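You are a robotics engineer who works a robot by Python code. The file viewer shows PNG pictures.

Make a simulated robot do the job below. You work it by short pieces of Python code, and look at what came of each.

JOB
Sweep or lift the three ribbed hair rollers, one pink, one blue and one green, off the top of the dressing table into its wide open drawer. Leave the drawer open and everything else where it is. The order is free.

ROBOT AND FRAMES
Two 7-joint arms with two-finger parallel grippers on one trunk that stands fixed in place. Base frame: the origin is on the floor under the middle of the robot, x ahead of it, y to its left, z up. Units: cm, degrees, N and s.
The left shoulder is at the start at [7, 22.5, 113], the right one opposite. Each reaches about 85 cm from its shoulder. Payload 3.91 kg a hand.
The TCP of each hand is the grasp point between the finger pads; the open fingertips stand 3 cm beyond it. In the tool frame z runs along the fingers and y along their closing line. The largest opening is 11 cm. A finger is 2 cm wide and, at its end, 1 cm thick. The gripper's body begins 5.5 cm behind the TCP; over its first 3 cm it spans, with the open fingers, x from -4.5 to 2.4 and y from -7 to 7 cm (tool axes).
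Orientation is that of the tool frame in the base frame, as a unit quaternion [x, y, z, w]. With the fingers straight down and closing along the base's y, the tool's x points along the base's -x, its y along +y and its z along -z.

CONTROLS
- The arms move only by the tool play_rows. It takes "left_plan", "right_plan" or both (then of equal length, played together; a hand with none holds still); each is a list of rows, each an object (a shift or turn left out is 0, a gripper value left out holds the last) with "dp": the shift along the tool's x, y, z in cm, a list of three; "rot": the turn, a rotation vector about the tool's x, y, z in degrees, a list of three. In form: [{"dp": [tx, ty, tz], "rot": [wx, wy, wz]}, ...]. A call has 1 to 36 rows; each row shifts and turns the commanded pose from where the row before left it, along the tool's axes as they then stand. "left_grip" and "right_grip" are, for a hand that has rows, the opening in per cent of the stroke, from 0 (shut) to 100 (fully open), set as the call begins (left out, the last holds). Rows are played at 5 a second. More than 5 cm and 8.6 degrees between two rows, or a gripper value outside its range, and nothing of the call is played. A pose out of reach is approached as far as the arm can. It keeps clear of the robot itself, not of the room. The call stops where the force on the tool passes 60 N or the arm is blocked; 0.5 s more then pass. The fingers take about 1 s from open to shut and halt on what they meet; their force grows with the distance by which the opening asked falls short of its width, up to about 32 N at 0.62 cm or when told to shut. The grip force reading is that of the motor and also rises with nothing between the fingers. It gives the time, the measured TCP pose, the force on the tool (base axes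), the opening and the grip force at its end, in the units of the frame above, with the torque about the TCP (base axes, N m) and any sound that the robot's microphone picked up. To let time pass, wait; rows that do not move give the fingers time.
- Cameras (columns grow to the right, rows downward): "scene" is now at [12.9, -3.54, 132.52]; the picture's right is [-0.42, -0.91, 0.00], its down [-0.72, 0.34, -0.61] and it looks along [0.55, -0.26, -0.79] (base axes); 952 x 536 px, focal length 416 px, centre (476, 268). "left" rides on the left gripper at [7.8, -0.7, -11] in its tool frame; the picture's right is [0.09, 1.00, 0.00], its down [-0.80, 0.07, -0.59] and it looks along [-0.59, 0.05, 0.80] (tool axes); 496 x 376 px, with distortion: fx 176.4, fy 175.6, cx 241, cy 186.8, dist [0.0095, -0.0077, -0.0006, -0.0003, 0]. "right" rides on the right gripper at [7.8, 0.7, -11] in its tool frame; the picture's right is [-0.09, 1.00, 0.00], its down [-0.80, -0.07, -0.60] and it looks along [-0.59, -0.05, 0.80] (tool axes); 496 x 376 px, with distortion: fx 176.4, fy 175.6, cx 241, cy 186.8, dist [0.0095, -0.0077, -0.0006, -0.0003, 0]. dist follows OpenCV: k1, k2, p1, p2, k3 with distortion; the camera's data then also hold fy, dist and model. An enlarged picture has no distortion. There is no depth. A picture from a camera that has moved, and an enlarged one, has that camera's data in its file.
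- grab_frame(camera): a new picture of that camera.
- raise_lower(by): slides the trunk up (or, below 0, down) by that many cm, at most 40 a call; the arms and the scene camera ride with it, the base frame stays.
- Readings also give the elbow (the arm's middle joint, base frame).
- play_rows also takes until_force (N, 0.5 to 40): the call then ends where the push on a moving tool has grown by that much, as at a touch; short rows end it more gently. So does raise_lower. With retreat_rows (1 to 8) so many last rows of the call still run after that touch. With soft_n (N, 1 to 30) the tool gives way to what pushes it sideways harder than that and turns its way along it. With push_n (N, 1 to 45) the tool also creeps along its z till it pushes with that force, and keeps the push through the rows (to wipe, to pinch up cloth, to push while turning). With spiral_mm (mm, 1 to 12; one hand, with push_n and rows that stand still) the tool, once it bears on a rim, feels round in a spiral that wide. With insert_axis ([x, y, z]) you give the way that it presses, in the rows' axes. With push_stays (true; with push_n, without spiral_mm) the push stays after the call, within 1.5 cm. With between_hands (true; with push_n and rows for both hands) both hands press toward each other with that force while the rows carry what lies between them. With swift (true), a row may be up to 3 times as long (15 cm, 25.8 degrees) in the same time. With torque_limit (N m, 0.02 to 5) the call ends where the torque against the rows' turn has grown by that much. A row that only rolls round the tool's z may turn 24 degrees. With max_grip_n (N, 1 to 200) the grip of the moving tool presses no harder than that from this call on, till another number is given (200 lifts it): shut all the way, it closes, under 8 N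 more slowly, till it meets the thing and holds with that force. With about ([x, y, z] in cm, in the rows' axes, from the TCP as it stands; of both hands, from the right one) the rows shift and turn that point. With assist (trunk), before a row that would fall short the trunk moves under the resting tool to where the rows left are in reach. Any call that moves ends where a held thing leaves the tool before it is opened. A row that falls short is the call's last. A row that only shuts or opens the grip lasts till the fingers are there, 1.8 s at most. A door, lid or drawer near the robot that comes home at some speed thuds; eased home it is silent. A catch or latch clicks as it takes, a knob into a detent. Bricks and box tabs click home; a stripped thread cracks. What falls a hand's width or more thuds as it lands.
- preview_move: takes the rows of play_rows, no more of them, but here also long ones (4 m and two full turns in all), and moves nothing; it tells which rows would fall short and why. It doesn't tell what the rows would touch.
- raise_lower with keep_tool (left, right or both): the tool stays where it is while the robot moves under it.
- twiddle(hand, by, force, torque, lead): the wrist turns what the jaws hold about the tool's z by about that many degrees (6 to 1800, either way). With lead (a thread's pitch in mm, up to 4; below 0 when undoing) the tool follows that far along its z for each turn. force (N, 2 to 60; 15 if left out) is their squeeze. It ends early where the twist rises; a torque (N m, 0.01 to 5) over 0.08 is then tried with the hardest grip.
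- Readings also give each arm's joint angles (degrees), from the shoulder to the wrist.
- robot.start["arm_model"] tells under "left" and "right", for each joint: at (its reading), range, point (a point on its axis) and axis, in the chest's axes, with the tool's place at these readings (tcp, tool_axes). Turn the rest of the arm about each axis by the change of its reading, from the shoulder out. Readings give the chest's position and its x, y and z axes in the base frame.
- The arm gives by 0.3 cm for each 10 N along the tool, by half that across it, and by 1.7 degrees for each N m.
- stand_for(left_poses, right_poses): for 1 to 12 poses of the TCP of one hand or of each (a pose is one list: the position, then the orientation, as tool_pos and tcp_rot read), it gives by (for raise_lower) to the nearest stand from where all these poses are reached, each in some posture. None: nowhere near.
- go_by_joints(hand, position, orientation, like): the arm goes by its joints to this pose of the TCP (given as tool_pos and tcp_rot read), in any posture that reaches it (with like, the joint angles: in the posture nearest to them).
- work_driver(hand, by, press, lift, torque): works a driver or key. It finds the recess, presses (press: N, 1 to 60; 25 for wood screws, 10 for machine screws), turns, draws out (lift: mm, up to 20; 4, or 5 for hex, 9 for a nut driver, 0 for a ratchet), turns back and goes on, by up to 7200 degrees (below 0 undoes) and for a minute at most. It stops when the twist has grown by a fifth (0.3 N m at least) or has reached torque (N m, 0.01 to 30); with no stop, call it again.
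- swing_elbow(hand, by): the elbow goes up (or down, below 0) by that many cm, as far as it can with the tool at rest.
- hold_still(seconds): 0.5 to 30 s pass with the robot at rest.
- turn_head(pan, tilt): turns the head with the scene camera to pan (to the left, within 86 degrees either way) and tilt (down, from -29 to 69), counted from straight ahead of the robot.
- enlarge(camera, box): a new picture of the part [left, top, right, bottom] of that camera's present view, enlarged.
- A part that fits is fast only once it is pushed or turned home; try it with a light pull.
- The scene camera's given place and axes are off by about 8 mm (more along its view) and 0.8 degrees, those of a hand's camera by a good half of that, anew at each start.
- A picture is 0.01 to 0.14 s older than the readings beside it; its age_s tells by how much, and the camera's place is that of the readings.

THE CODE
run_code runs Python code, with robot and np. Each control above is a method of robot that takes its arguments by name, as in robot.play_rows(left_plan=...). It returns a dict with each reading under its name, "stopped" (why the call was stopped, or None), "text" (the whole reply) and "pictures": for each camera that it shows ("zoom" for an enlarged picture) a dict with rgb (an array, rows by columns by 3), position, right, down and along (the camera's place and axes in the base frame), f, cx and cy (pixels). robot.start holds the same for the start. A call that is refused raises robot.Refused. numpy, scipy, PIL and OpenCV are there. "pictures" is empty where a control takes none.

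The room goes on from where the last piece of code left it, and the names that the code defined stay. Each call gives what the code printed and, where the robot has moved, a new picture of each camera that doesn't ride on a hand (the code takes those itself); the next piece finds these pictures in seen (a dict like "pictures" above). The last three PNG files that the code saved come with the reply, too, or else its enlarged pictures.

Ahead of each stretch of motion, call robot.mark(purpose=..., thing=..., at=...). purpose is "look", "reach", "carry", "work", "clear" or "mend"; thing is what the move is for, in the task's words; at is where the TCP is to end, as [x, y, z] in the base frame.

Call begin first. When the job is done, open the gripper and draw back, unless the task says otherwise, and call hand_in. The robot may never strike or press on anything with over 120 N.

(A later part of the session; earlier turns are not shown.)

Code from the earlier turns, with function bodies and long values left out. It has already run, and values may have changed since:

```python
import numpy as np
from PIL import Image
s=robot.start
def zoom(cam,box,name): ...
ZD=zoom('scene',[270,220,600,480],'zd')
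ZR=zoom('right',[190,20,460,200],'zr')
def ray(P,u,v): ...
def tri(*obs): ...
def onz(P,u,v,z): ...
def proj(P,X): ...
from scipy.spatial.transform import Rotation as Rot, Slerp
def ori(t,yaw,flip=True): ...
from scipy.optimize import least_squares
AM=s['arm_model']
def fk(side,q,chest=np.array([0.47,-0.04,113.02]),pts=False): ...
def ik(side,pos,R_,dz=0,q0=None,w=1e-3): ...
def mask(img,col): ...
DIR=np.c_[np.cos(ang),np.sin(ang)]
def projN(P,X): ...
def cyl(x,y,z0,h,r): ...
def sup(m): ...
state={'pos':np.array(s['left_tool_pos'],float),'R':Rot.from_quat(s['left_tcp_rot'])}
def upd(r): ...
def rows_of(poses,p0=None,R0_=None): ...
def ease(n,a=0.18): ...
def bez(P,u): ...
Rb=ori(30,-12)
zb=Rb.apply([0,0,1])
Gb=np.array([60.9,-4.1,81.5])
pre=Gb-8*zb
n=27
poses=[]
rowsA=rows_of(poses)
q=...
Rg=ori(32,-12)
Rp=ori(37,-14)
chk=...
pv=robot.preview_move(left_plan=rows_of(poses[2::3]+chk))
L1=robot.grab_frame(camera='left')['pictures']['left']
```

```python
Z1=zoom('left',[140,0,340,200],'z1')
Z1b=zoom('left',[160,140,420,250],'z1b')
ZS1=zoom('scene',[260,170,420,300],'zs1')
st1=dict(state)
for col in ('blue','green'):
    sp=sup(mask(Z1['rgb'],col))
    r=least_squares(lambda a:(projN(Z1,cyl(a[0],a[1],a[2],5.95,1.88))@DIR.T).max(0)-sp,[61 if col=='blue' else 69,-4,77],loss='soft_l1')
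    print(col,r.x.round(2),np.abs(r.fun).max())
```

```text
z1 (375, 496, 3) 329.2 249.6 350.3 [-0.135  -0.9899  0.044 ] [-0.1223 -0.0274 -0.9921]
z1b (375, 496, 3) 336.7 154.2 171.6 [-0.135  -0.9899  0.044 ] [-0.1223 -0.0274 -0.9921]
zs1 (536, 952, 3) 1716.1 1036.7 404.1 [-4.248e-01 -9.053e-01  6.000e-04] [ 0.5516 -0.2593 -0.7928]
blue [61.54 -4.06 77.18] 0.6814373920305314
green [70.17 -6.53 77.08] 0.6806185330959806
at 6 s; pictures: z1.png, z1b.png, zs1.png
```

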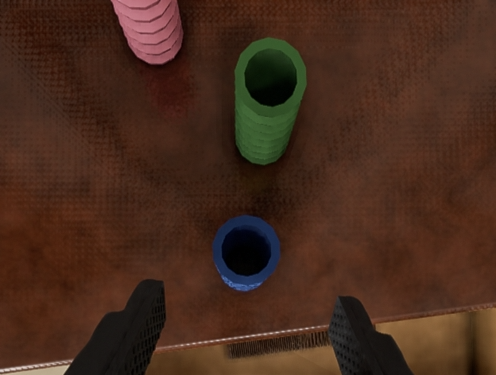

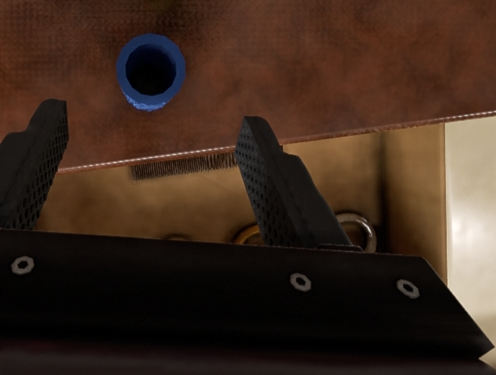

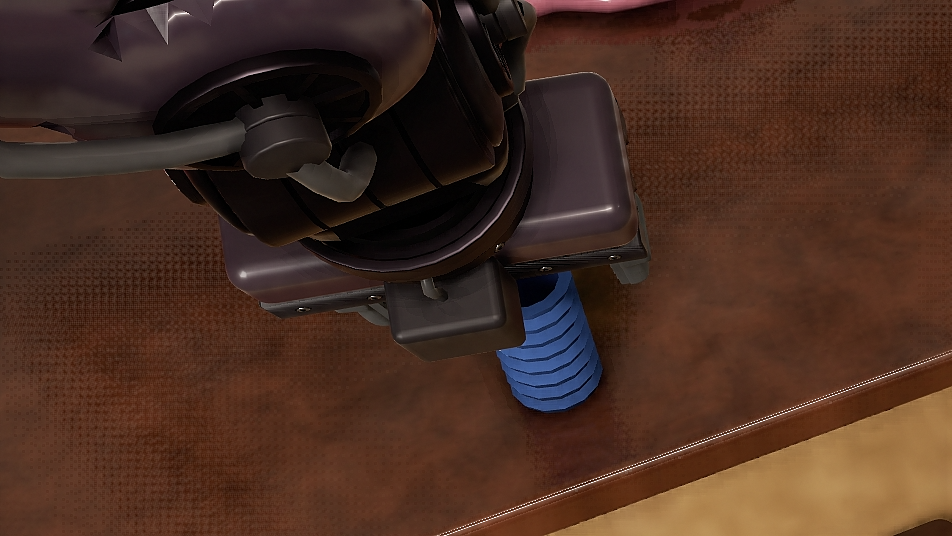

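```python
Gb=np.array([61.2,-4.1,81.6])
def slerp(a,b,u): return a*Rot.from_rotvec((a.inv()*b).as_rotvec()*u)
p0=state['pos'].copy();Ra=state['R']
rows=rows_of([(p0+(Gb-p0)*u,slerp(Ra,Rb,u)) for u in ease(6,0.3)])
r=upd(robot.play_rows(left_plan=rows))
if r['stopped'] is None:
    r=upd(robot.play_rows(left_plan=[{'dp':[0,0,0]}],left_grip=0,max_grip_n=12))
    print(r['text'])
L2=robot.grab_frame(camera='left')['pictures']['left']
Image.fromarray(L2['rgb']).resize((992,752),Image.LANCZOS).save('l2.png')
```

```text
6 rows; max 1.68 0.06
stop None t 8.0 pos [61.32, -3.89, 81.49] rot [0.96, -0.102, 0.259, 0.026] F [0.8, 0.0, 0.8] gap 7.48 grip 0.0 q [102.3, 1.0, -124.6, 76.4, -46.4, -8.1, -23.8] elbow [36.23, 21.43, 118.29]
stop None t 11.7 pos [61.27, -3.96, 81.67] rot [0.96, -0.098, 0.26, 0.027] F [1.6, -1.5, 0.0] gap 3.69 grip 10.4 q [102.2, 1.1, -124.5, 76.4, -46.6, -8.4, -23.5] elbow [36.23, 21.43, 118.29]
time_s: 11.7
left_tool_pos: [61.27, -3.96, 81.67]
left_tcp_rot: [0.96, -0.098, 0.26, 0.027]
left_force: [1.6, -1.5, 0.0]
left_mean force: [0.03, 0.03, 0.06]
left_moment: [-0.01, 0.02, 0.04]
left_finger_gap: 3.69
left_grip_force: 10.4
left_joint angles: [102.2, 1.1, -124.5, 76.4, -46.6, -8.4, -23.5]
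left_elbow: [36.23, 21.43, 118.29]
right_tool_pos: [42.88, -25.65, 101.57]
right_tcp_rot: [0.001, 1.0, 0.001, -0.001]
right_force: [-0.4, 0.2, 0.1]
right_mean force: [-0.02, 0.05, -0.16]
right_moment: [-0.01, 0.04, -0.02]
right_finger_gap: 10.99
right_grip_force: 0.0
right_joint angles: [-23.6, 138.1, 35.0, 116.5, -68.8, 38.3, 148.8]
right_elbow: [17.84, -41.7, 133.36]
left joints allow a turn about the tool's z of: [160.0, -350.0]
trunk travel left (down, up): [-62.5, 31.5]
chest position: [0.47, -0.27, 112.96]
chest axes: [[1.0, 0.0, -0.0042], [0.0, 1.0, 0.0013], [0.0042, -0.0013, 1.0]]
head pan, tilt: [-25.1, 52.2]
at 12 s; pictures: scene, l2.png
```

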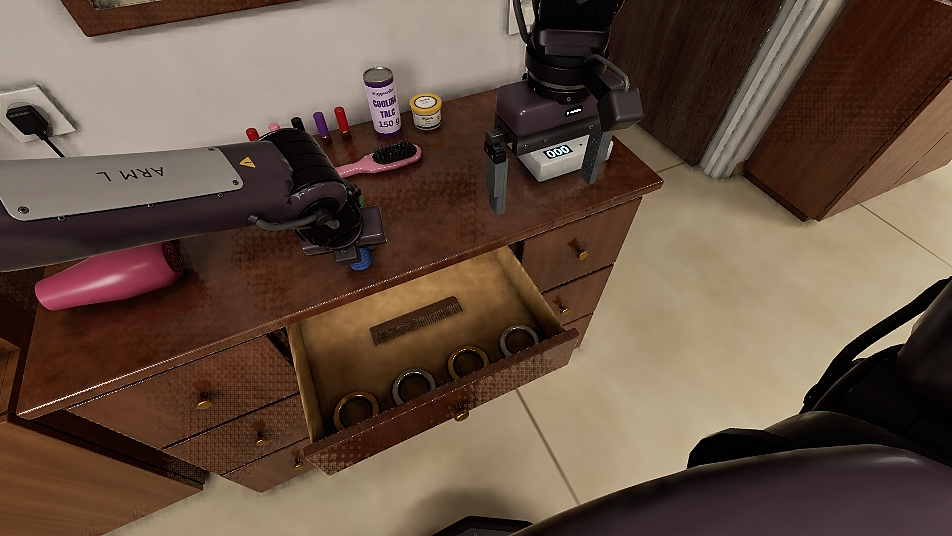

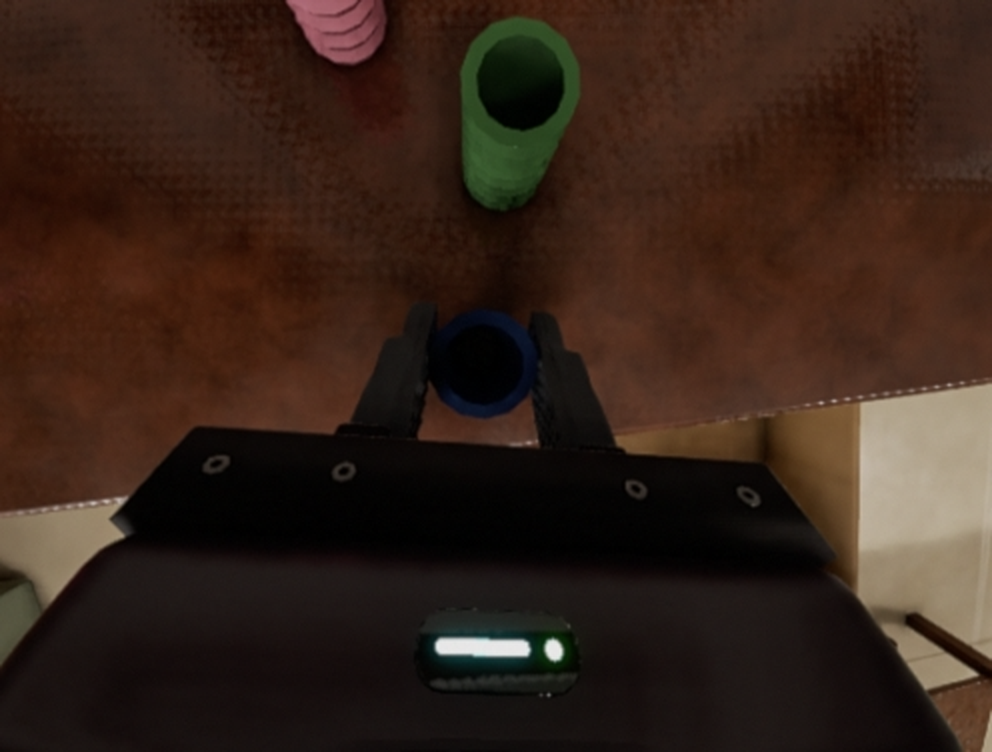

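```python
from scipy.interpolate import splprep, splev
def curve(ctrl,n,Ra,Rb_,a=0.2,ru=None):
    uu=np.linspace(0,1,300); pts=np.array([bez(ctrl,u) for u in uu])
    d=np.r_[0,np.cumsum(np.linalg.norm(np.diff(pts,axis=0),axis=1))]; d/=d[-1]
    out=[]
    for e in ease(n,a):
        p_=np.array([np.interp(e,d,pts[:,k]) for k in range(3)])
        w=e if ru is None else np.clip((e-ru[0])/(ru[1]-ru[0]),0,1)
        out.append((p_,slerp(Ra,Rb_,w)))
    return out
Pb=np.array([48.9,-12.6,68.0]); Rpb=ori(30,-7)
p0=state['pos'].copy()
ps=curve([p0,p0+[0,0,6],[52,-8,88],[47,-12.6,86],[48.9,-12.6,80],Pb+[0,0,2]],15,state['R'],Rpb,ru=(0.1,0.8))
print(np.array([p for p,_ in ps]).round(1))
rows=rows_of(ps); pv=robot.preview_move(left_plan=rows); print(pv['text'])
```

```text
[[ 61.2  -4.   82.4]
 [ 60.7  -4.2  83.8]
 [ 59.1  -5.   85.3]
 [ 57.2  -6.   86.1]
 [ 55.1  -7.2  86.3]
 [ 53.1  -8.5  86. ]
 [ 51.4  -9.7  85.1]
 [ 50.  -10.9  83.6]
 [ 49.1 -11.7  81.6]
 [ 48.8 -12.2  79.3]
 [ 48.7 -12.4  77. ]
 [ 48.8 -12.6  74.6]
 [ 48.9 -12.6  72.3]
 [ 48.9 -12.6  70.7]
 [ 48.9 -12.6  70. ]]
15 rows; max 2.36 0.52
every row is in reach
at 12 s; pictures: scene
```

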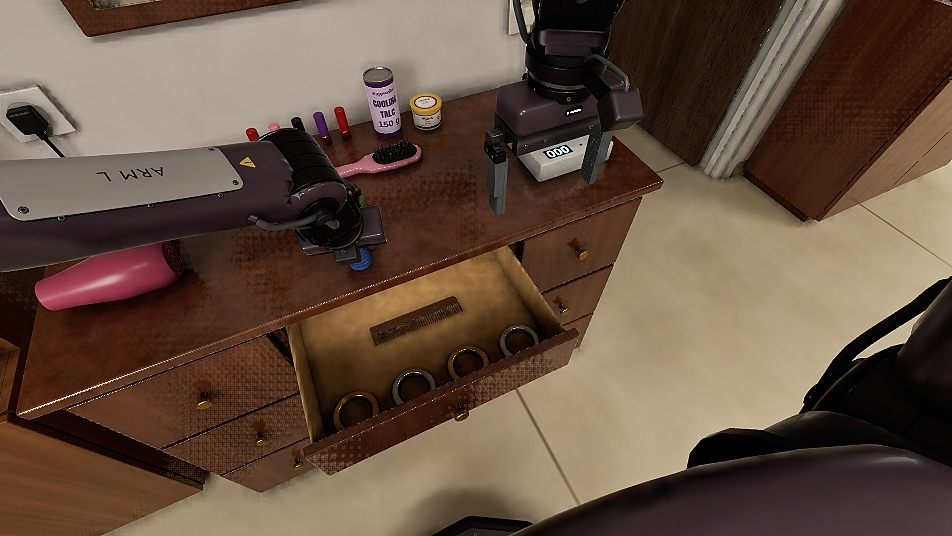

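```python
robot.mark(purpose='carry',thing='blue hair roller',at=[float(x) for x in Pb])
r=upd(robot.play_rows(left_plan=rows))
L3=robot.grab_frame(camera='left')['pictures']['left']
Image.fromarray(L3['rgb']).resize((992,752),Image.LANCZOS).save('l3.png')
Z3=zoom('left',[130,70,350,235],'z3')
Z3r=zoom('right',[230,40,410,175],'z3r')
```

```text
stop None t 15.1 pos [48.99, -12.65, 69.89] rot [0.964, -0.064, 0.256, 0.016] F [-0.2, 0.6, -0.7] gap 3.69 grip 9.9 q [79.3, -11.6, -117.3, 70.8, -55.5, -31.2, -15.3] elbow [35.44, 14.61, 107.07]
z3 (375, 496, 3) 398.8 250.0 264.8 [-0.0547 -0.9978  0.0388] [-0.1203 -0.032  -0.9923]
z3r (375, 496, 3) 483.8 30.2 406.5 [0.0899 0.9959 0.001 ] [ 0.5892 -0.0524 -0.8063]
at 15 s; pictures: scene, l3.png, z3.png, z3r.png
```

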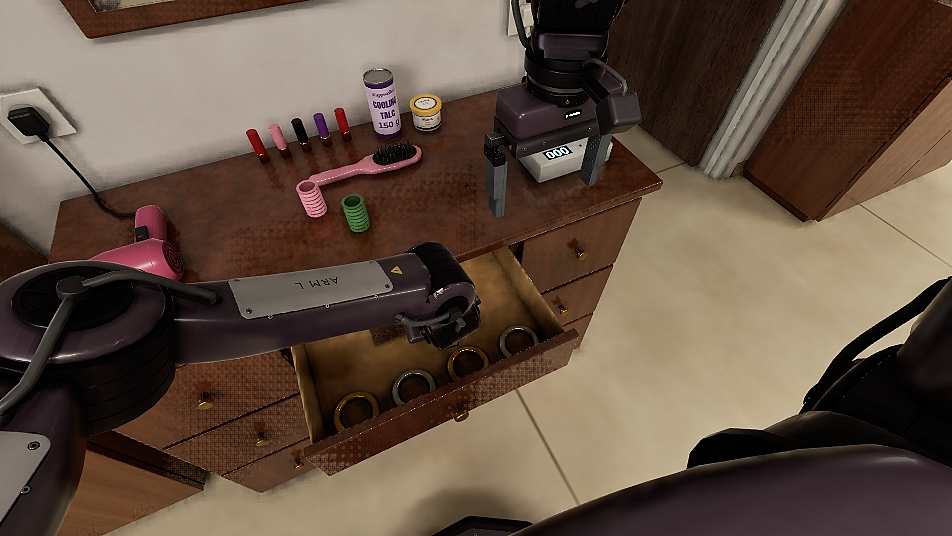

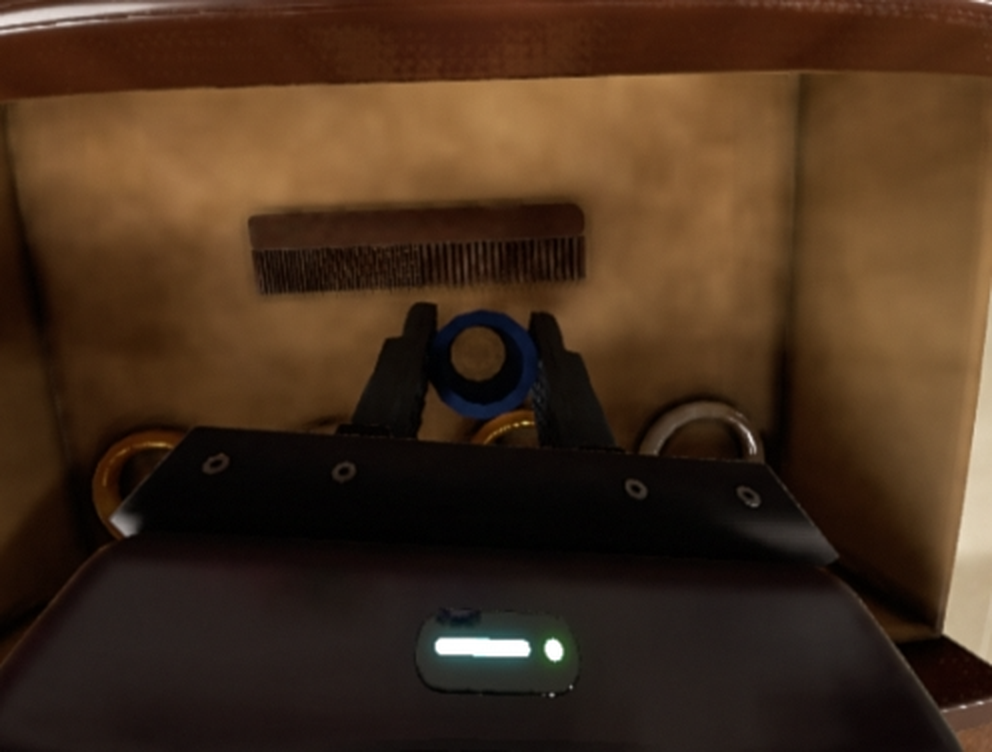

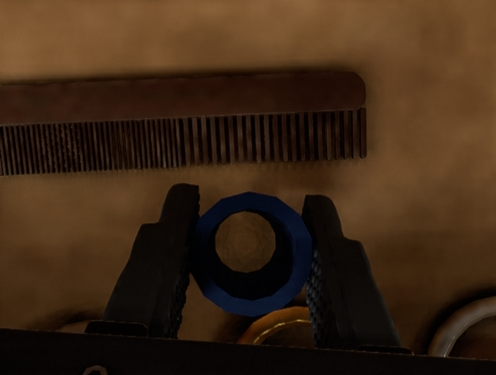

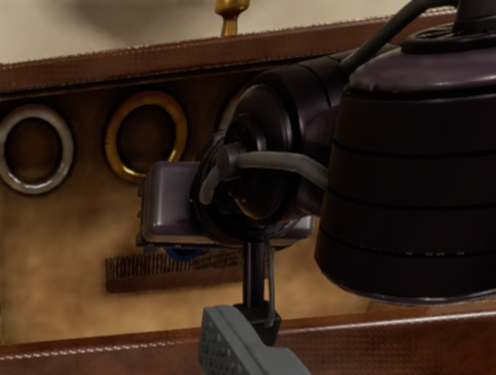

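```python
print('comb',tri((Z3,367,158),(ZD,535,187),(ZR,140,233)),tri((L3,259/2,293/2),(ZD,353,259),(ZR,253,221)))
print('hole',onz(Z3,245.5,241.5,65.3),'comb edge',onz(Z3,245,163,63.8),'bangle',onz(Z3,285,308,64.2))
p0=state['pos'].copy()
rows=rows_of([(p0+[0,0,-d],state['R']) for d in (0.5,1.0,1.35,1.65,1.9,2.15,2.4,2.65)])
r=upd(robot.play_rows(left_plan=rows,until_force=2.5)); print(r['text'][:500])
Z4=zoom('left',[130,70,350,235],'z4')
```

```text
comb (array([ 52.61, -19.15,  63.64]), [0.21, 0.43, 0.27]) (array([52.54, -1.7 , 63.77]), [0.45, 0.25, 0.23])
hole [ 49.14 -12.81  65.3 ] comb edge [ 52.82 -13.03  63.8 ] bangle [ 45.67 -14.6   64.2 ]
8 rows; max 0.5 0.0
stop stopped in row 6 (left hand): the force on the tool changed by as much as was asked; the commanded pose now lies on the row's line, as far along as the tool got t 16.7 pos [48.77, -12.59, 68.5] rot [0.964, -0.064, 0.256, 0.015] F [-0.2, -0.6, -0.5] gap 3.69 grip 9.4 q [77.7, -12.1, -118.7, 69.0, -53.5, -31.4, -16.5] elbow [35.12, 14.32, 105.82]
time_s: 16.7
left_tool_pos: [48.77, -12.59, 68.5]
left_tcp_rot: [0.964, -0.064, 0.256, 0.015]
left_force: [-0.2, -0.6, -0.5]
left_moment: [0.0, 0.0, 0.01]
left_finger_gap: 3.69
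left_grip_force: 9.4
left_joint angles: [77.7, -12.1, -118.7, 69.0, -53.5, -31.4, -16.5]
left_elbow: [35.12, 14.32, 105.82]
right_tool_pos: [42.84, -25.64, 101.53]
right_tcp_rot: [0.001, 1.0, 0.001, -0.001]
right_force: [-0.3, 0.1, -0.8]
right_moment: [-0.01, 0.03, -0.01]
right_finger_gap: 10.99
right_grip_force: 0.1
righ
z4 (375, 496, 3) 398.8 250.0 264.8 [-0.0564 -0.9977  0.0392] [-0.1185 -0.0323 -0.9924]
at 17 s; pictures: scene, z4.png
```

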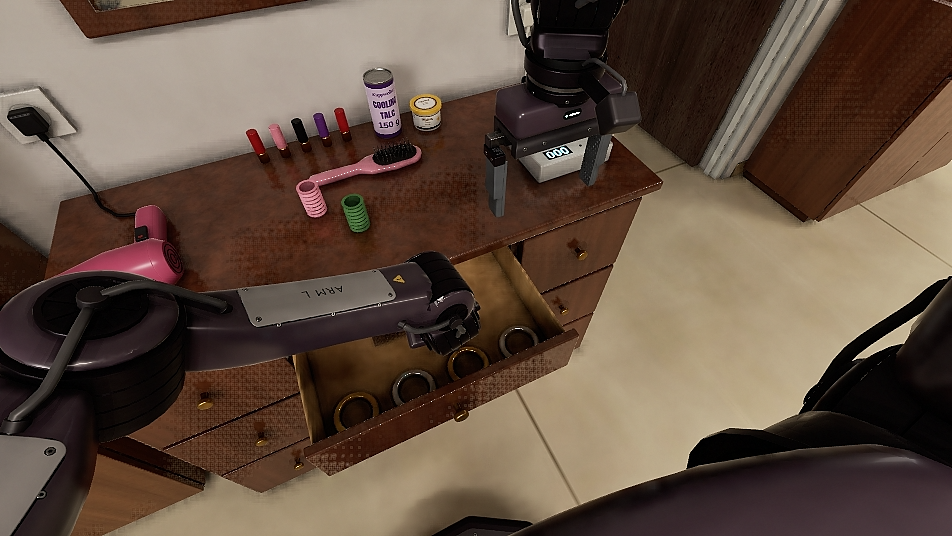

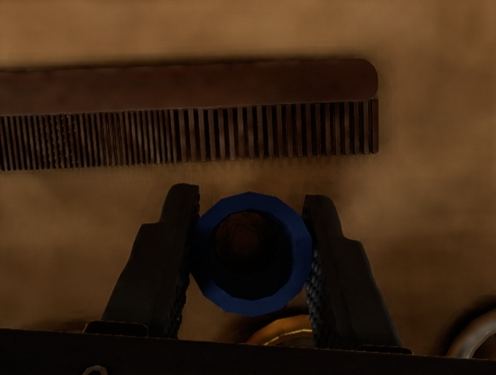

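```python
print('left wall foot',onz(L3,55/2,400/2,63.6),onz(L3,20/2,200/2,63.6),'right',onz(L3,792/2,250/2,63.6))
Gg=np.array([69.85,-6.5,81.65]); Rg=ori(32,-12); zg_=Rg.apply([0,0,1]); preg=Gg-6.5*zg_
robot.mark(purpose='clear',thing='blue hair roller',at=[48.8,-12.6,75.0])
r=upd(robot.play_rows(left_plan=[{'dp':[0,0,0]}],left_grip=52))
p0=state['pos'].copy()
ps=curve([p0,p0+[0,0,12],[46,-12.6,90],[57,-7,91],preg],14,state['R'],Rg,ru=(0.25,0.9))
print(np.array([p for p,_ in ps]).round(1))
rows=rows_of(ps); pv=robot.preview_move(left_plan=rows); print(pv['text'])
Z5=zoom('left',[130,70,350,235],'z5')
```

```text
left wall foot [47.76 10.42 63.6 ] [58.29 10.3  63.6 ] right [ 53.82 -30.8   63.6 ]
stop None t 17.4 pos [48.75, -12.64, 68.51] rot [0.964, -0.064, 0.256, 0.014] F [-0.7, 0.3, -0.1] gap 5.73 grip 0.0 q [77.6, -12.2, -118.7, 68.8, -53.7, -31.3, -16.5] elbow [34.96, 14.6, 106.01]
[[ 48.7 -12.6  69.5]
 [ 48.7 -12.6  71.5]
 [ 48.6 -12.6  74.5]
 [ 48.6 -12.5  77.5]
 [ 48.7 -12.2  80.5]
 [ 49.3 -11.7  83.3]
 [ 50.5 -11.   85.9]
 [ 52.6  -9.9  87.8]
 [ 55.2  -8.8  88.8]
 [ 58.   -7.8  89. ]
 [ 60.8  -7.   88.8]
 [ 63.7  -6.3  88.1]
 [ 65.6  -5.9  87.5]
 [ 66.5  -5.8  87.2]]
14 rows; max 2.98 0.65
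every row is in reach
z5 (375, 496, 3) 398.8 250.0 264.8 [-0.0555 -0.9977  0.0401] [-0.1203 -0.0333 -0.9921]
at 17 s; pictures: scene, z5.png
```

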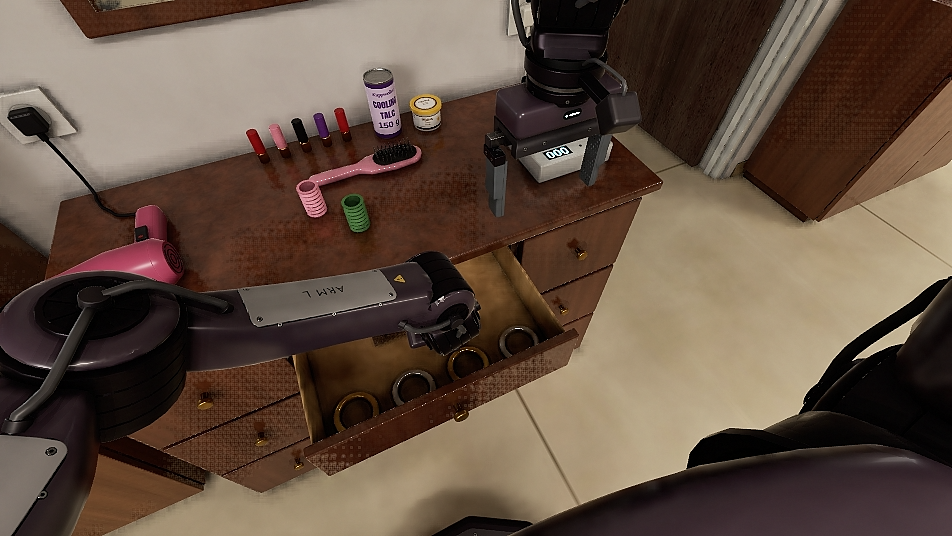

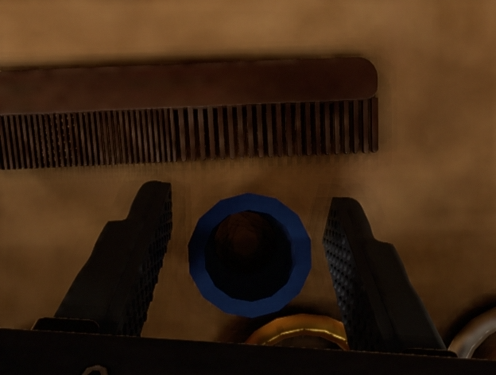

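```python
robot.mark(purpose='reach',thing='green hair roller',at=[float(x) for x in Gg])
r=upd(robot.play_rows(left_plan=rows,left_grip=62))
Z6=zoom('left',[110,0,370,200],'z6')
for col,x0 in (('green',[69.8,-6.5,77]),):
    sp=sup(mask(Z6['rgb'],col))
    r=least_squares(lambda a:(projN(Z6,cyl(a[0],a[1],a[2],5.95,1.88))@DIR.T).max(0)-sp,x0,loss='soft_l1')
    print(col,r.x.round(2),np.abs(r.fun).max())
sp=sup(mask(Z6['rgb'],'pink'))
r=least_squares(lambda a:(projN(Z6,cyl(a[0],a[1],a[2],5.95,1.88))@DIR.T).max(0)-sp,[77,0,77],loss='soft_l1');print('pink',r.x.round(2),np.abs(r.fun).max())
```

```text
stop None t 20.6 pos [66.55, -5.57, 87.1] rot [0.956, -0.098, 0.276, 0.032] F [0.7, 0.4, -0.8] gap 6.82 grip 0.1 q [95.0, 1.2, -105.7, 61.0, -57.0, -12.5, -41.6] elbow [37.09, 21.51, 115.47]
z6 (375, 496, 3) 328.2 249.5 350.4 [-0.1308 -0.9899  0.054 ] [-0.0818 -0.0435 -0.9957]
green [70.01 -6.43 76.69] 0.9534962086006544
pink [72.14 -7.91 88.42] 143.69870414603366
at 21 s; pictures: scene, z6.png
```

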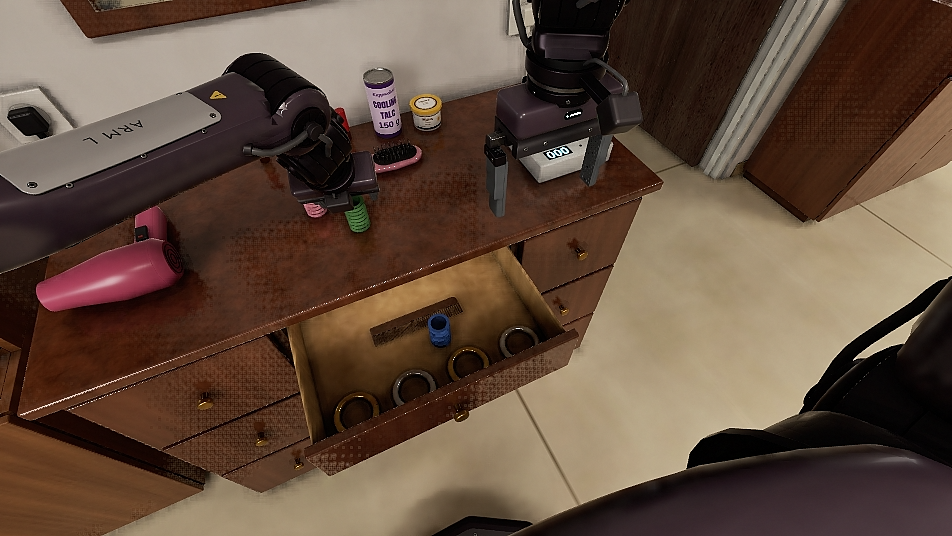

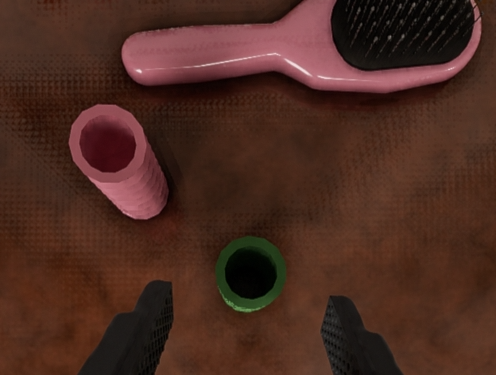

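```python
print('pink top',onz(Z6,108,143,82.8),'green top',onz(Z6,251,271,82.8),'brush near edge',onz(Z6,150,85,77.8))
Gg=np.array([69.8,-6.5,81.55])
p0=state['pos'].copy();Ra=state['R']
rows=rows_of([(p0+(Gg-p0)*u,slerp(Ra,Rg,u)) for u in ease(5,0.3)])
r=upd(robot.play_rows(left_plan=rows))
if r['stopped'] is None:
    r=upd(robot.play_rows(left_plan=[{'dp':[0,0,0]}],left_grip=0,max_grip_n=12))
Z7=zoom('left',[130,70,350,235],'z7')
Pg=np.array([48.85,-5.3,68.3]); Rpg=ori(32,-4)
p0=state['pos'].copy()
ps=curve([p0,p0+[0,0,6],[55,-6,87],[45.5,-5.3,88],[48.85,-5.3,80],Pg+[0,0,1.0]],17,state['R'],Rpg,ru=(0.1,0.8))
print(np.array([p for p,_ in ps]).round(1))
rows=rows_of(ps); pv=robot.preview_move(left_plan=rows); print(pv['text'])
```

```text
pink top [ 7.728e+01 -7.000e-02  8.280e+01] green top [70.07 -6.43 82.8 ] brush near edge [83.36 -1.89 77.8 ]
5 rows; max 1.64 0.13
stop None t 22.1 pos [69.75, -6.46, 81.64] rot [0.956, -0.099, 0.275, 0.026] F [0.8, 0.5, 0.7] gap 6.82 grip 0.0 q [87.7, -8.1, -110.0, 41.2, -50.5, -8.1, -49.3] elbow [36.44, 16.28, 111.38]
stop None t 25.0 pos [69.81, -6.5, 81.56] rot [0.956, -0.099, 0.273, 0.029] F [-1.0, 0.4, 1.0] gap 3.71 grip 9.0 q [87.6, -8.3, -109.9, 40.7, -50.5, -7.8, -49.5] elbow [36.36, 16.29, 111.55]
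z7 (375, 496, 3) 398.8 250.0 264.8 [-0.1318 -0.9901  0.0486] [-0.087  -0.0373 -0.9956]
[[69.7 -6.5 82.3]
 [69.  -6.5 83.6]
 [67.1 -6.4 84.8]
 [64.7 -6.3 85.6]
 [62.2 -6.2 86.1]
 [59.7 -6.1 86.3]
 [57.2 -5.9 86.2]
 [54.7 -5.8 85.9]
 [52.3 -5.7 85. ]
 [50.3 -5.5 83.5]
 [49.1 -5.4 81.3]
 [48.6 -5.3 78.8]
 [48.6 -5.3 76.3]
 [48.7 -5.3 73.8]
 [48.8 -5.3 71.5]
 [48.8 -5.3 70.1]
 [48.8 -5.3 69.3]]
17 rows; max 2.53 0.77
every row is in reach
at 25 s; pictures: scene, z7.png
```

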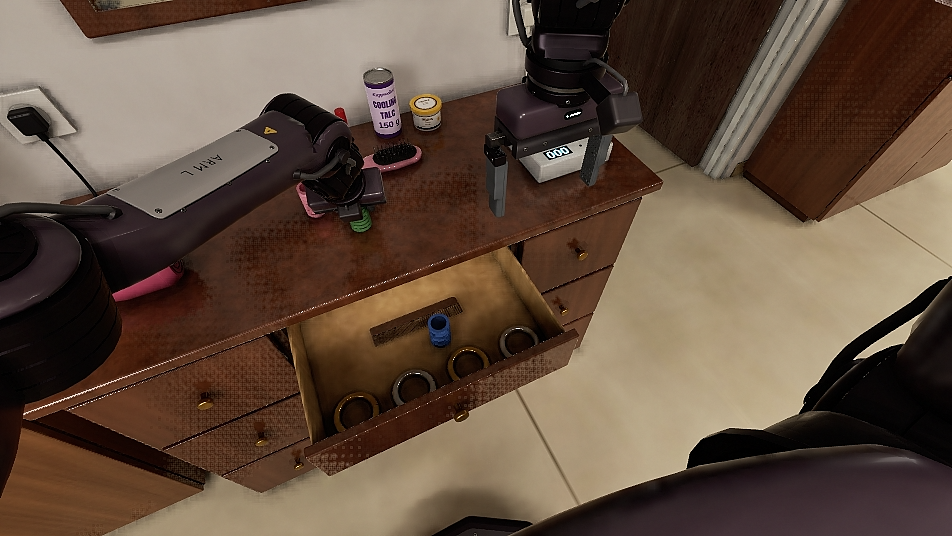

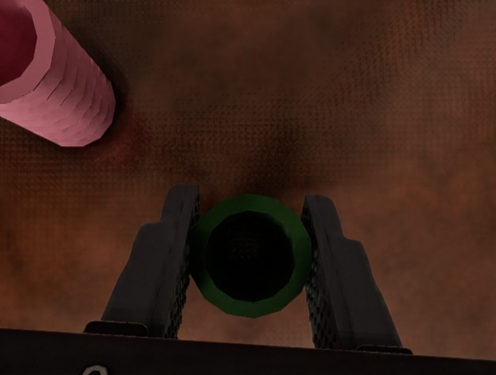

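```python
robot.mark(purpose='carry',thing='green hair roller',at=[float(x) for x in Pg])
r=upd(robot.play_rows(left_plan=rows))
if r['stopped'] is None and r['left_finger_gap']>3.3:
    p0=state['pos'].copy()
    rows=rows_of([(p0+[0,0,-d],state['R']) for d in (0.35,0.65,0.9,1.1,1.3,1.5,1.7)])
    r=upd(robot.play_rows(left_plan=rows,until_force=2.5))
Z8=zoom('left',[110,60,390,270],'z8')
```

```text
stop stopped in row 11 (left hand): the held thing left the tool; the commanded pose is now the measured one t 27.5 pos [52.85, -5.73, 85.07] rot [0.959, -0.057, 0.277, 0.014] F [-0.5, -0.3, -0.4] gap 2.49 grip 0.0 q [93.8, 6.6, -102.9, 91.5, -70.3, -28.3, -13.7] elbow [36.97, 23.83, 115.06]
z8 (375, 496, 3) 312.9 231.6 226.1 [-0.0469 -0.9979  0.0436] [-0.0779 -0.0399 -0.9961]
at 28 s; pictures: scene, z8.png
```

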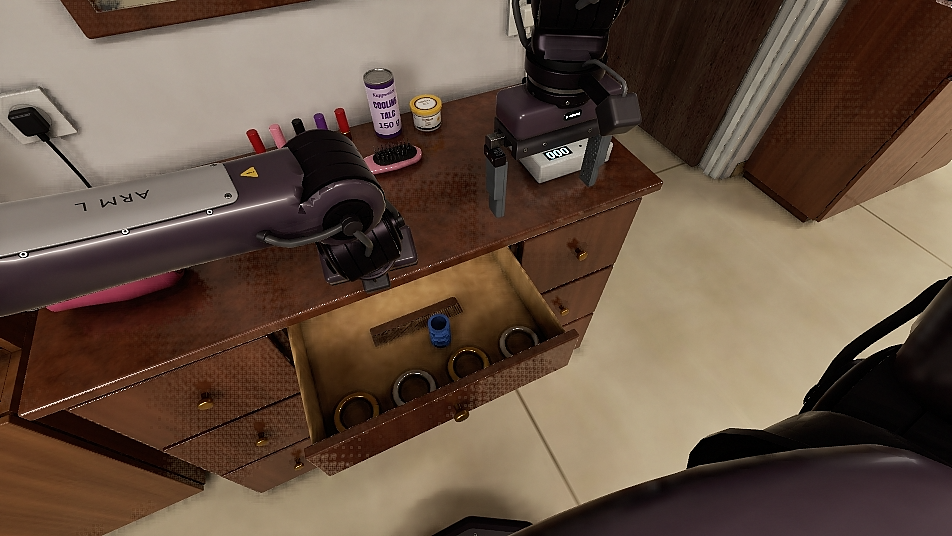

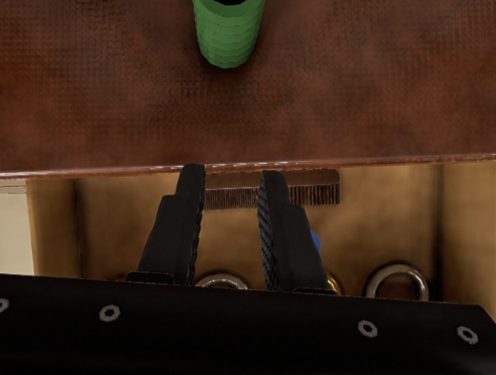

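```python
print(state['r']['text'])
L9=robot.grab_frame(camera='left')['pictures']['left']
Image.fromarray(L9['rgb']).resize((992,752),Image.LANCZOS).save('l9.png')
Z9=zoom('left',[130,0,350,165],'z9')
sp=sup(mask(Z9['rgb'],'green'))
r=least_squares(lambda a:(projN(Z9,cyl(a[0],a[1],a[2],5.95,1.88))@DIR.T).max(0)-sp,[64,-6,77],loss='soft_l1');print(r.x.round(2),np.abs(r.fun).max())
R9=robot.grab_frame(camera='right')['pictures']['right']
Image.fromarray(R9['rgb']).resize((992,752),Image.LANCZOS).save('r9.png')
```

```text
time_s: 27.5
left_tool_pos: [52.85, -5.73, 85.07]
left_tcp_rot: [0.959, -0.057, 0.277, 0.014]
left_force: [-0.5, -0.3, -0.4]
left_moment: [0.03, 0.01, 0.01]
left_finger_gap: 2.49
left_grip_force: 0.0
left_joint angles: [93.8, 6.6, -102.9, 91.5, -70.3, -28.3, -13.7]
left_elbow: [36.97, 23.83, 115.06]
right_tool_pos: [42.84, -25.64, 101.58]
right_tcp_rot: [0.001, 1.0, 0.001, -0.001]
right_force: [0.0, 0.1, 0.2]
right_moment: [0.03, -0.01, 0.03]
right_finger_gap: 10.99
right_grip_force: 0.0
right_joint angles: [-24.0, 137.9, 35.0, 116.7, -68.5, 37.7, 149.1]
right_elbow: [17.55, -41.82, 133.75]
left joints allow a turn about the tool's z of: [180.0, -200.0]
trunk travel left (down, up): [-62.9, 31.1]
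chest position: [0.44, -0.12, 113.32]
chest axes: [[1.0, 0.0, -0.0043], [0.0, 1.0, 0.0013], [0.0043, -0.0013, 1.0]]
head pan, tilt: [-25.1, 52.2]
stopped in row 11 (left hand): the held thing left the tool; the commanded pose is now the measured one
z9 (375, 496, 3) 397.0 249.8 423.5 [-0.048  -0.9977  0.047 ] [-0.0809 -0.043  -0.9958]
[64.34 -6.42 77.03] 0.7527102626843174
at 29 s; pictures: l9.png, z9.png, r9.png
```

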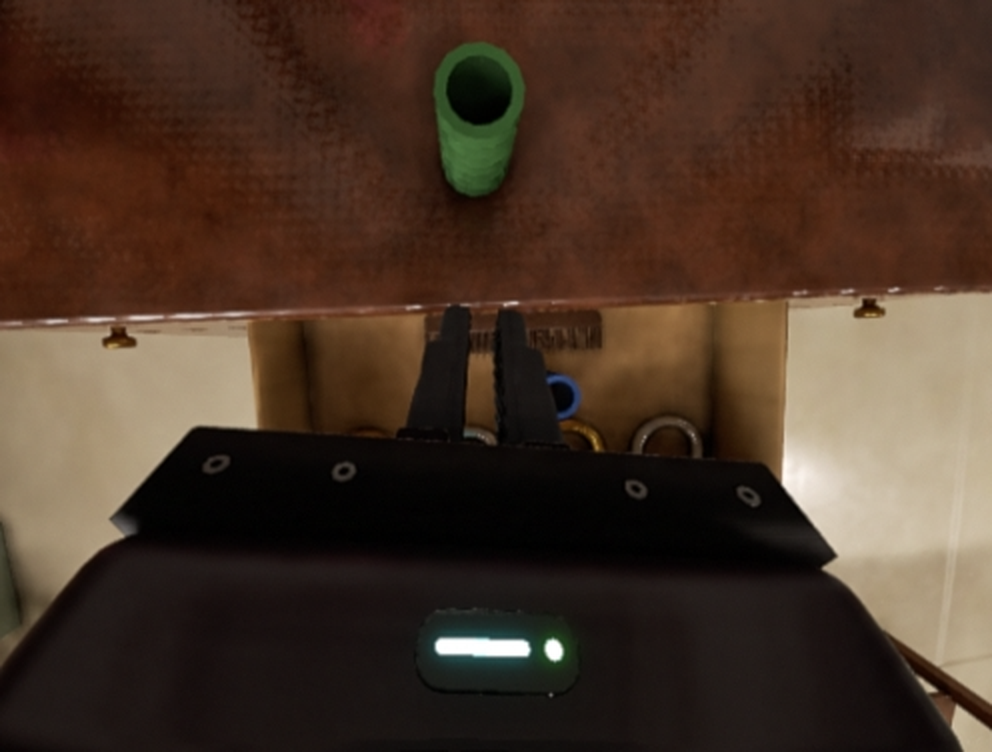

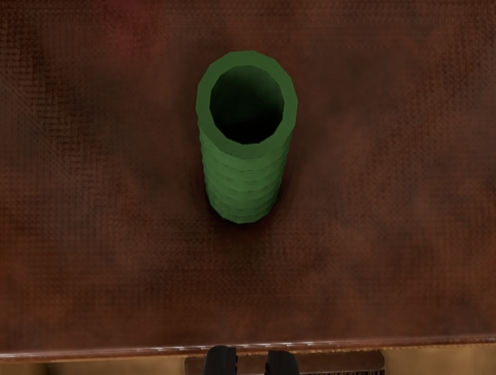

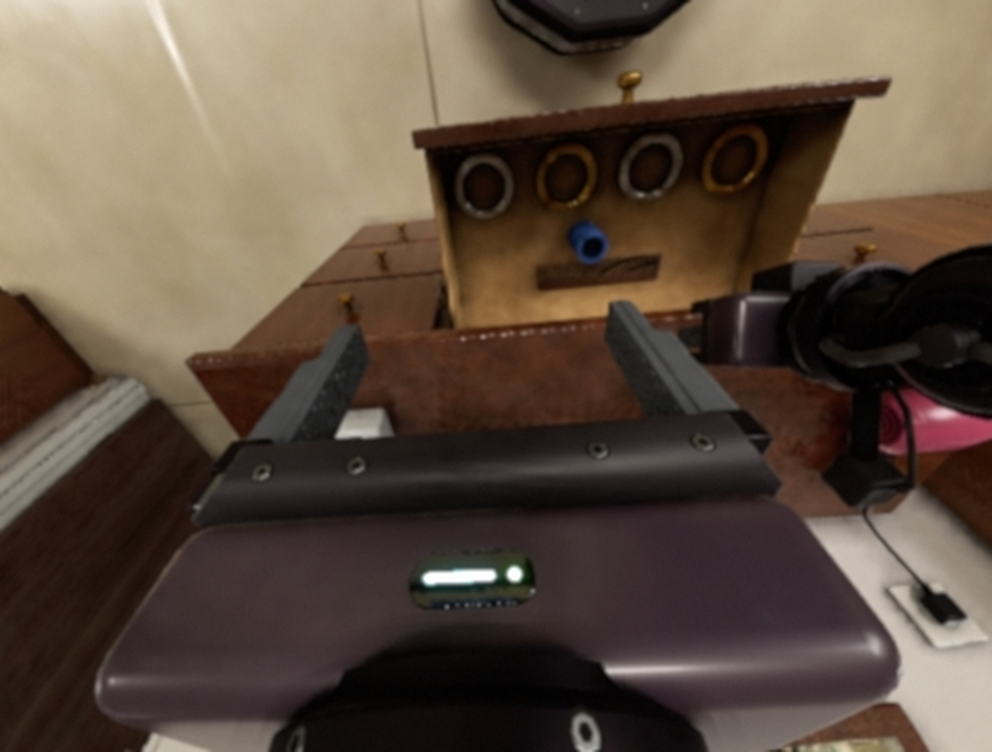

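```python
Gg=np.array([64.1,-6.45,81.05]); Rg2=ori(32,-6)
robot.mark(purpose='mend',thing='green hair roller',at=[float(x) for x in Gg])
p0=state['pos'].copy()
ps=curve([p0,p0+[4,-0.4,1.5],Gg-5*Rg2.apply([0,0,1]),Gg],11,state['R'],Rg2,a=0.3)
print(np.array([p for p,_ in ps]).round(1))
r=upd(robot.play_rows(left_plan=rows_of(ps),left_grip=62))
Za=zoom('left',[130,70,350,235],'za')
if r['stopped'] is None:
    r=upd(robot.play_rows(left_plan=[{'dp':[0,0,0]}],left_grip=0,max_grip_n=22))
Zb=zoom('left',[130,70,350,235],'zb')
```

```text
[[53.3 -5.8 85.2]
 [54.2 -5.8 85.5]
 [55.5 -5.9 85.7]
 [57.  -6.  85.6]
 [58.5 -6.1 85.4]
 [59.9 -6.2 84.8]
 [61.2 -6.2 84.1]
 [62.4 -6.3 83.2]
 [63.3 -6.4 82.2]
 [63.9 -6.4 81.4]
 [64.1 -6.4 81. ]]
11 rows; max 1.51 0.09
stop None t 31.2 pos [64.12, -6.59, 81.19] rot [0.96, -0.053, 0.274, 0.017] F [0.1, 0.5, 0.5] gap 6.87 grip 0.0 q [88.4, -1.8, -106.8, 60.2, -56.4, -19.8, -35.2] elbow [37.09, 19.68, 112.09]
za (375, 496, 3) 398.8 250.0 264.8 [-0.0366 -0.998   0.0499] [-0.0838 -0.0466 -0.9954]
stop None t 33.0 pos [64.0, -6.58, 81.28] rot [0.96, -0.053, 0.274, 0.015] F [-0.3, 0.5, 0.3] gap 3.66 grip 21.2 q [88.5, -1.8, -106.8, 60.3, -56.6, -19.9, -35.2] elbow [37.09, 19.68, 112.09]
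zb (375, 496, 3) 398.8 250.0 264.8 [-0.0369 -0.9983  0.0463] [-0.0834 -0.0431 -0.9956]
at 33 s; pictures: scene, za.png, zb.png
```

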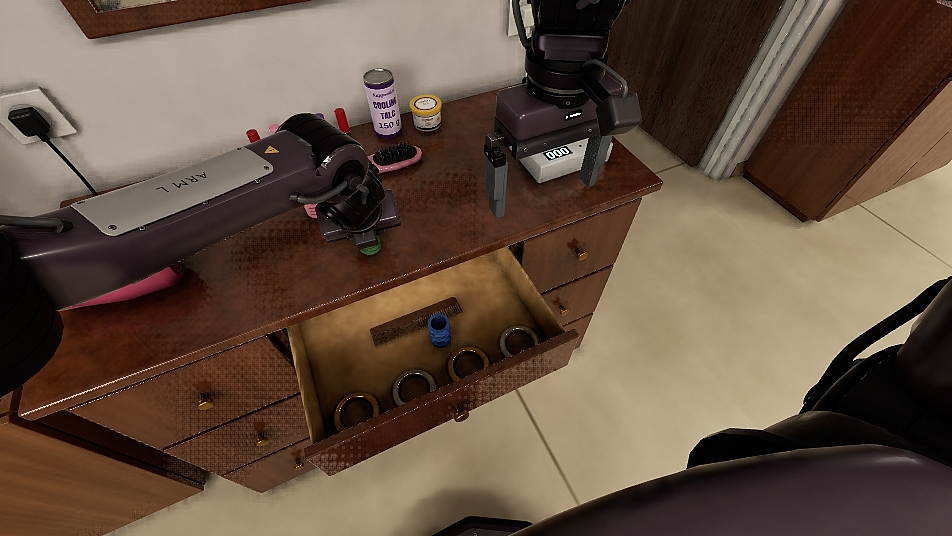

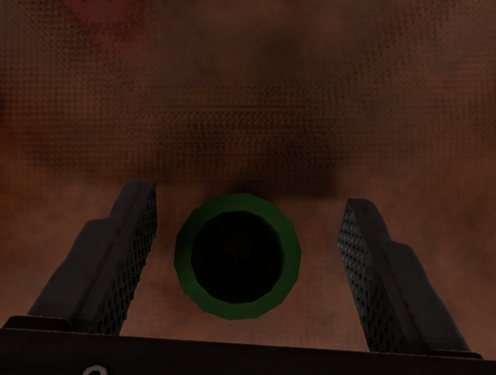

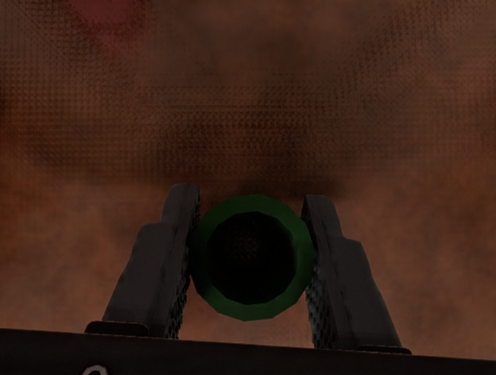

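```python
Pg=np.array([48.85,-5.3,68.0])
p0=state['pos'].copy()
ps=curve([p0,p0+[0,0,5.5],[53,-6,86.5],[46,-5.3,87],[48.85,-5.3,80],Pg+[0,0,1.0]],17,state['R'],Rpg,ru=(0.1,0.8))
print(np.array([p for p,_ in ps]).round(1))
robot.mark(purpose='carry',thing='green hair roller',at=[float(x) for x in Pg])
r=upd(robot.play_rows(left_plan=rows_of(ps)))
if r['stopped'] is None and r['left_finger_gap']>3.3:
    p0=state['pos'].copy()
    rows=rows_of([(p0+[0,0,-d],state['R']) for d in (0.35,0.65,0.9,1.1,1.3,1.5,1.7)])
    r=upd(robot.play_rows(left_plan=rows,until_force=2.5))
Z8=zoom('left',[110,60,390,270],'z8')
```

```text
[[63.9 -6.6 81.9]
 [63.4 -6.5 83.1]
 [62.  -6.5 84.3]
 [60.  -6.3 85.1]
 [57.9 -6.2 85.5]
 [55.7 -6.  85.7]
 [53.6 -5.9 85.4]
 [51.6 -5.7 84.7]
 [49.9 -5.6 83.3]
 [49.  -5.4 81.4]
 [48.6 -5.4 79.3]
 [48.6 -5.3 77.1]
 [48.6 -5.3 75. ]
 [48.7 -5.3 72.8]
 [48.8 -5.3 70.9]
 [48.8 -5.3 69.6]
 [48.8 -5.3 69. ]]
17 rows; max 2.16 0.23
stop None t 36.7 pos [49.17, -5.02, 68.77] rot [0.961, -0.037, 0.275, 0.009] F [-0.2, -0.5, 0.0] gap 3.66 grip 21.8 q [78.0, 1.7, -117.7, 82.9, -52.2, -39.9, -16.2] elbow [36.19, 21.65, 106.33]
7 rows; max 0.35 0.0
stop stopped in row 4 (left hand): the force on the tool changed by as much as was asked; the commanded pose now lies on the row's line, as far along as the tool got t 38.1 pos [49.0, -5.28, 68.16] rot [0.961, -0.037, 0.275, 0.01] F [-0.3, -0.5, -0.9] gap 3.66 grip 21.3 q [77.3, 1.2, -118.2, 81.8, -51.3, -40.0, -16.7] elbow [36.3, 21.52, 105.79]
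z8 (375, 496, 3) 312.9 231.6 226.1 [-0.0025 -0.999   0.0445] [-0.0798 -0.0441 -0.9958]
at 38 s; pictures: scene, z8.png
```

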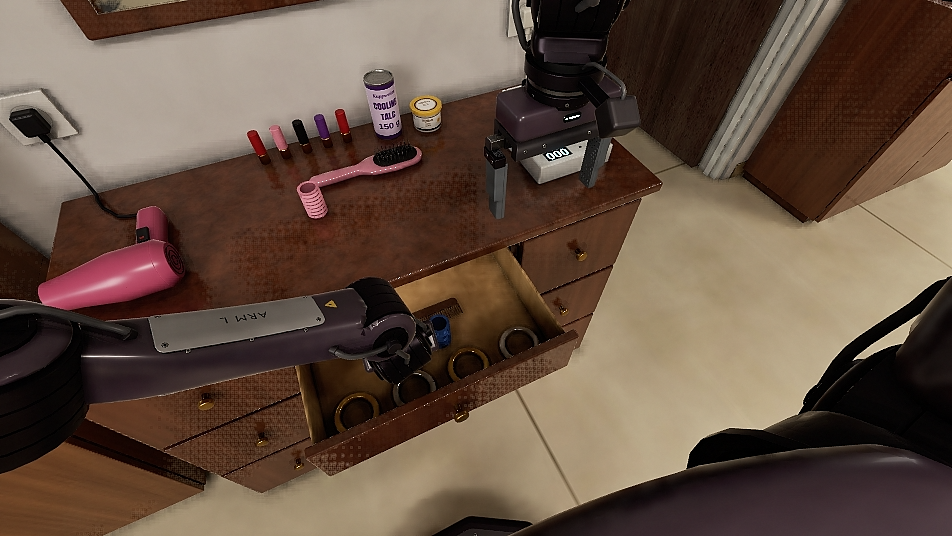

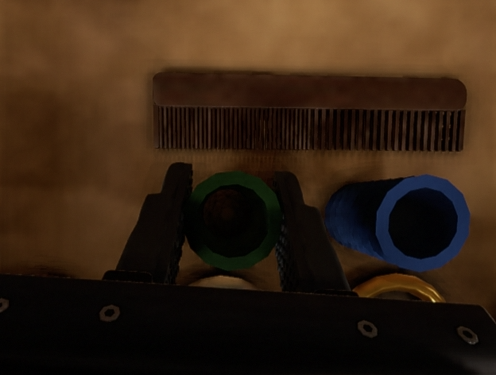

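```python
print('wall',[onz(L9,256/2,380/2,z) for z in (71,72,73)],onz(L9,308/2,380/2,63.7))
Gp=np.array([77.05,-0.1,81.15]); Rp=ori(38,-15); prep=Gp-6*Rp.apply([0,0,1])
robot.mark(purpose='clear',thing='green hair roller',at=[49.0,-5.3,75.0])
r=upd(robot.play_rows(left_plan=[{'dp':[0,0,0]}],left_grip=52))
p0=state['pos'].copy()
ps=curve([p0,p0+[0,0,13],[45,-5.3,90],[61,1,90],prep],16,state['R'],Rp,ru=(0.3,0.9))
print(np.array([p for p,_ in ps]).round(1))
rows=rows_of(ps); pv=robot.preview_move(left_plan=rows_of(ps+[(Gp,Rp),(Gp+[-0.5,0,2.5],Rp)])); print(pv['text'])
Z5=zoom('left',[110,60,390,270],'z5')
```

```text
wall [array([51.84, 10.78, 71.  ]), array([51.91, 10.2 , 72.  ]), array([51.97,  9.62, 73.  ])] [51.09 10.13 63.7 ]
stop None t 39.0 pos [49.02, -5.14, 68.23] rot [0.961, -0.037, 0.275, 0.009] F [0.2, -0.4, 0.5] gap 5.78 grip 0.0 q [77.3, 1.3, -118.2, 81.8, -51.3, -39.9, -16.8] elbow [36.06, 21.31, 106.2]
[[49.  -5.1 69.2]
 [49.  -5.1 71. ]
 [48.8 -5.1 73.9]
 [48.7 -5.  76.9]
 [48.9 -4.8 79.9]
 [49.5 -4.4 82.9]
 [51.1 -3.7 85.4]
 [53.5 -2.8 87. ]
 [56.2 -1.9 87.9]
 [59.1 -1.1 88.2]
 [62.1 -0.4 88.1]
 [65.1  0.1 87.8]
 [68.   0.5 87.3]
 [70.8  0.8 86.7]
 [72.6  0.9 86.2]
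 [73.5  0.9 85.9]]
16 rows; max 3.04 1.49
18 rows; max 6.0 1.49
every row is in reach
z5 (375, 496, 3) 312.9 231.6 226.1 [-0.0024 -0.999   0.0435] [-0.0806 -0.0431 -0.9958]
at 39 s; pictures: scene, z5.png
```

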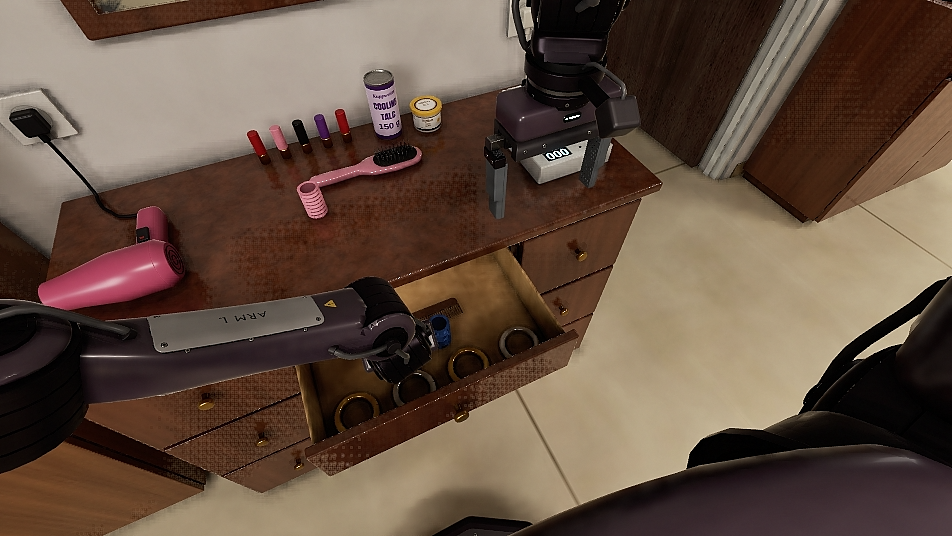

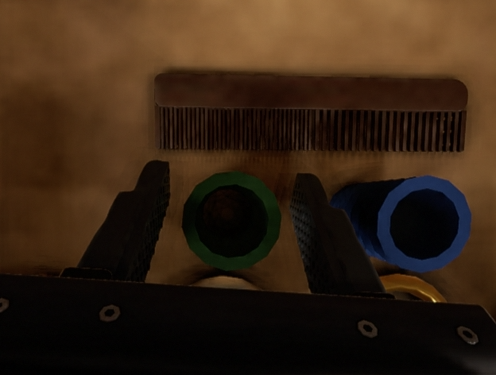

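```python
robot.mark(purpose='reach',thing='pink hair roller',at=[float(x) for x in Gp])
r=upd(robot.play_rows(left_plan=rows))
Z6=zoom('left',[110,20,370,215],'z6')
m=mask(Z6['rgb'],'pink')
print(proj(Z6,[77.28,-0.07,82.8]))
```

```text
stop None t 42.6 pos [73.32, 0.99, 85.76] rot [0.937, -0.123, 0.324, 0.043] F [0.0, 0.2, -0.2] gap 5.78 grip 0.1 q [90.3, 7.8, -106.5, 54.0, -44.3, -11.1, -58.0] elbow [37.07, 24.74, 113.26]
z6 (375, 496, 3) 336.2 249.5 320.2 [-0.1901 -0.9801  0.0568] [ 0.0167 -0.0611 -0.998 ]
[251.5 236.3]
at 43 s; pictures: scene, z6.png
```

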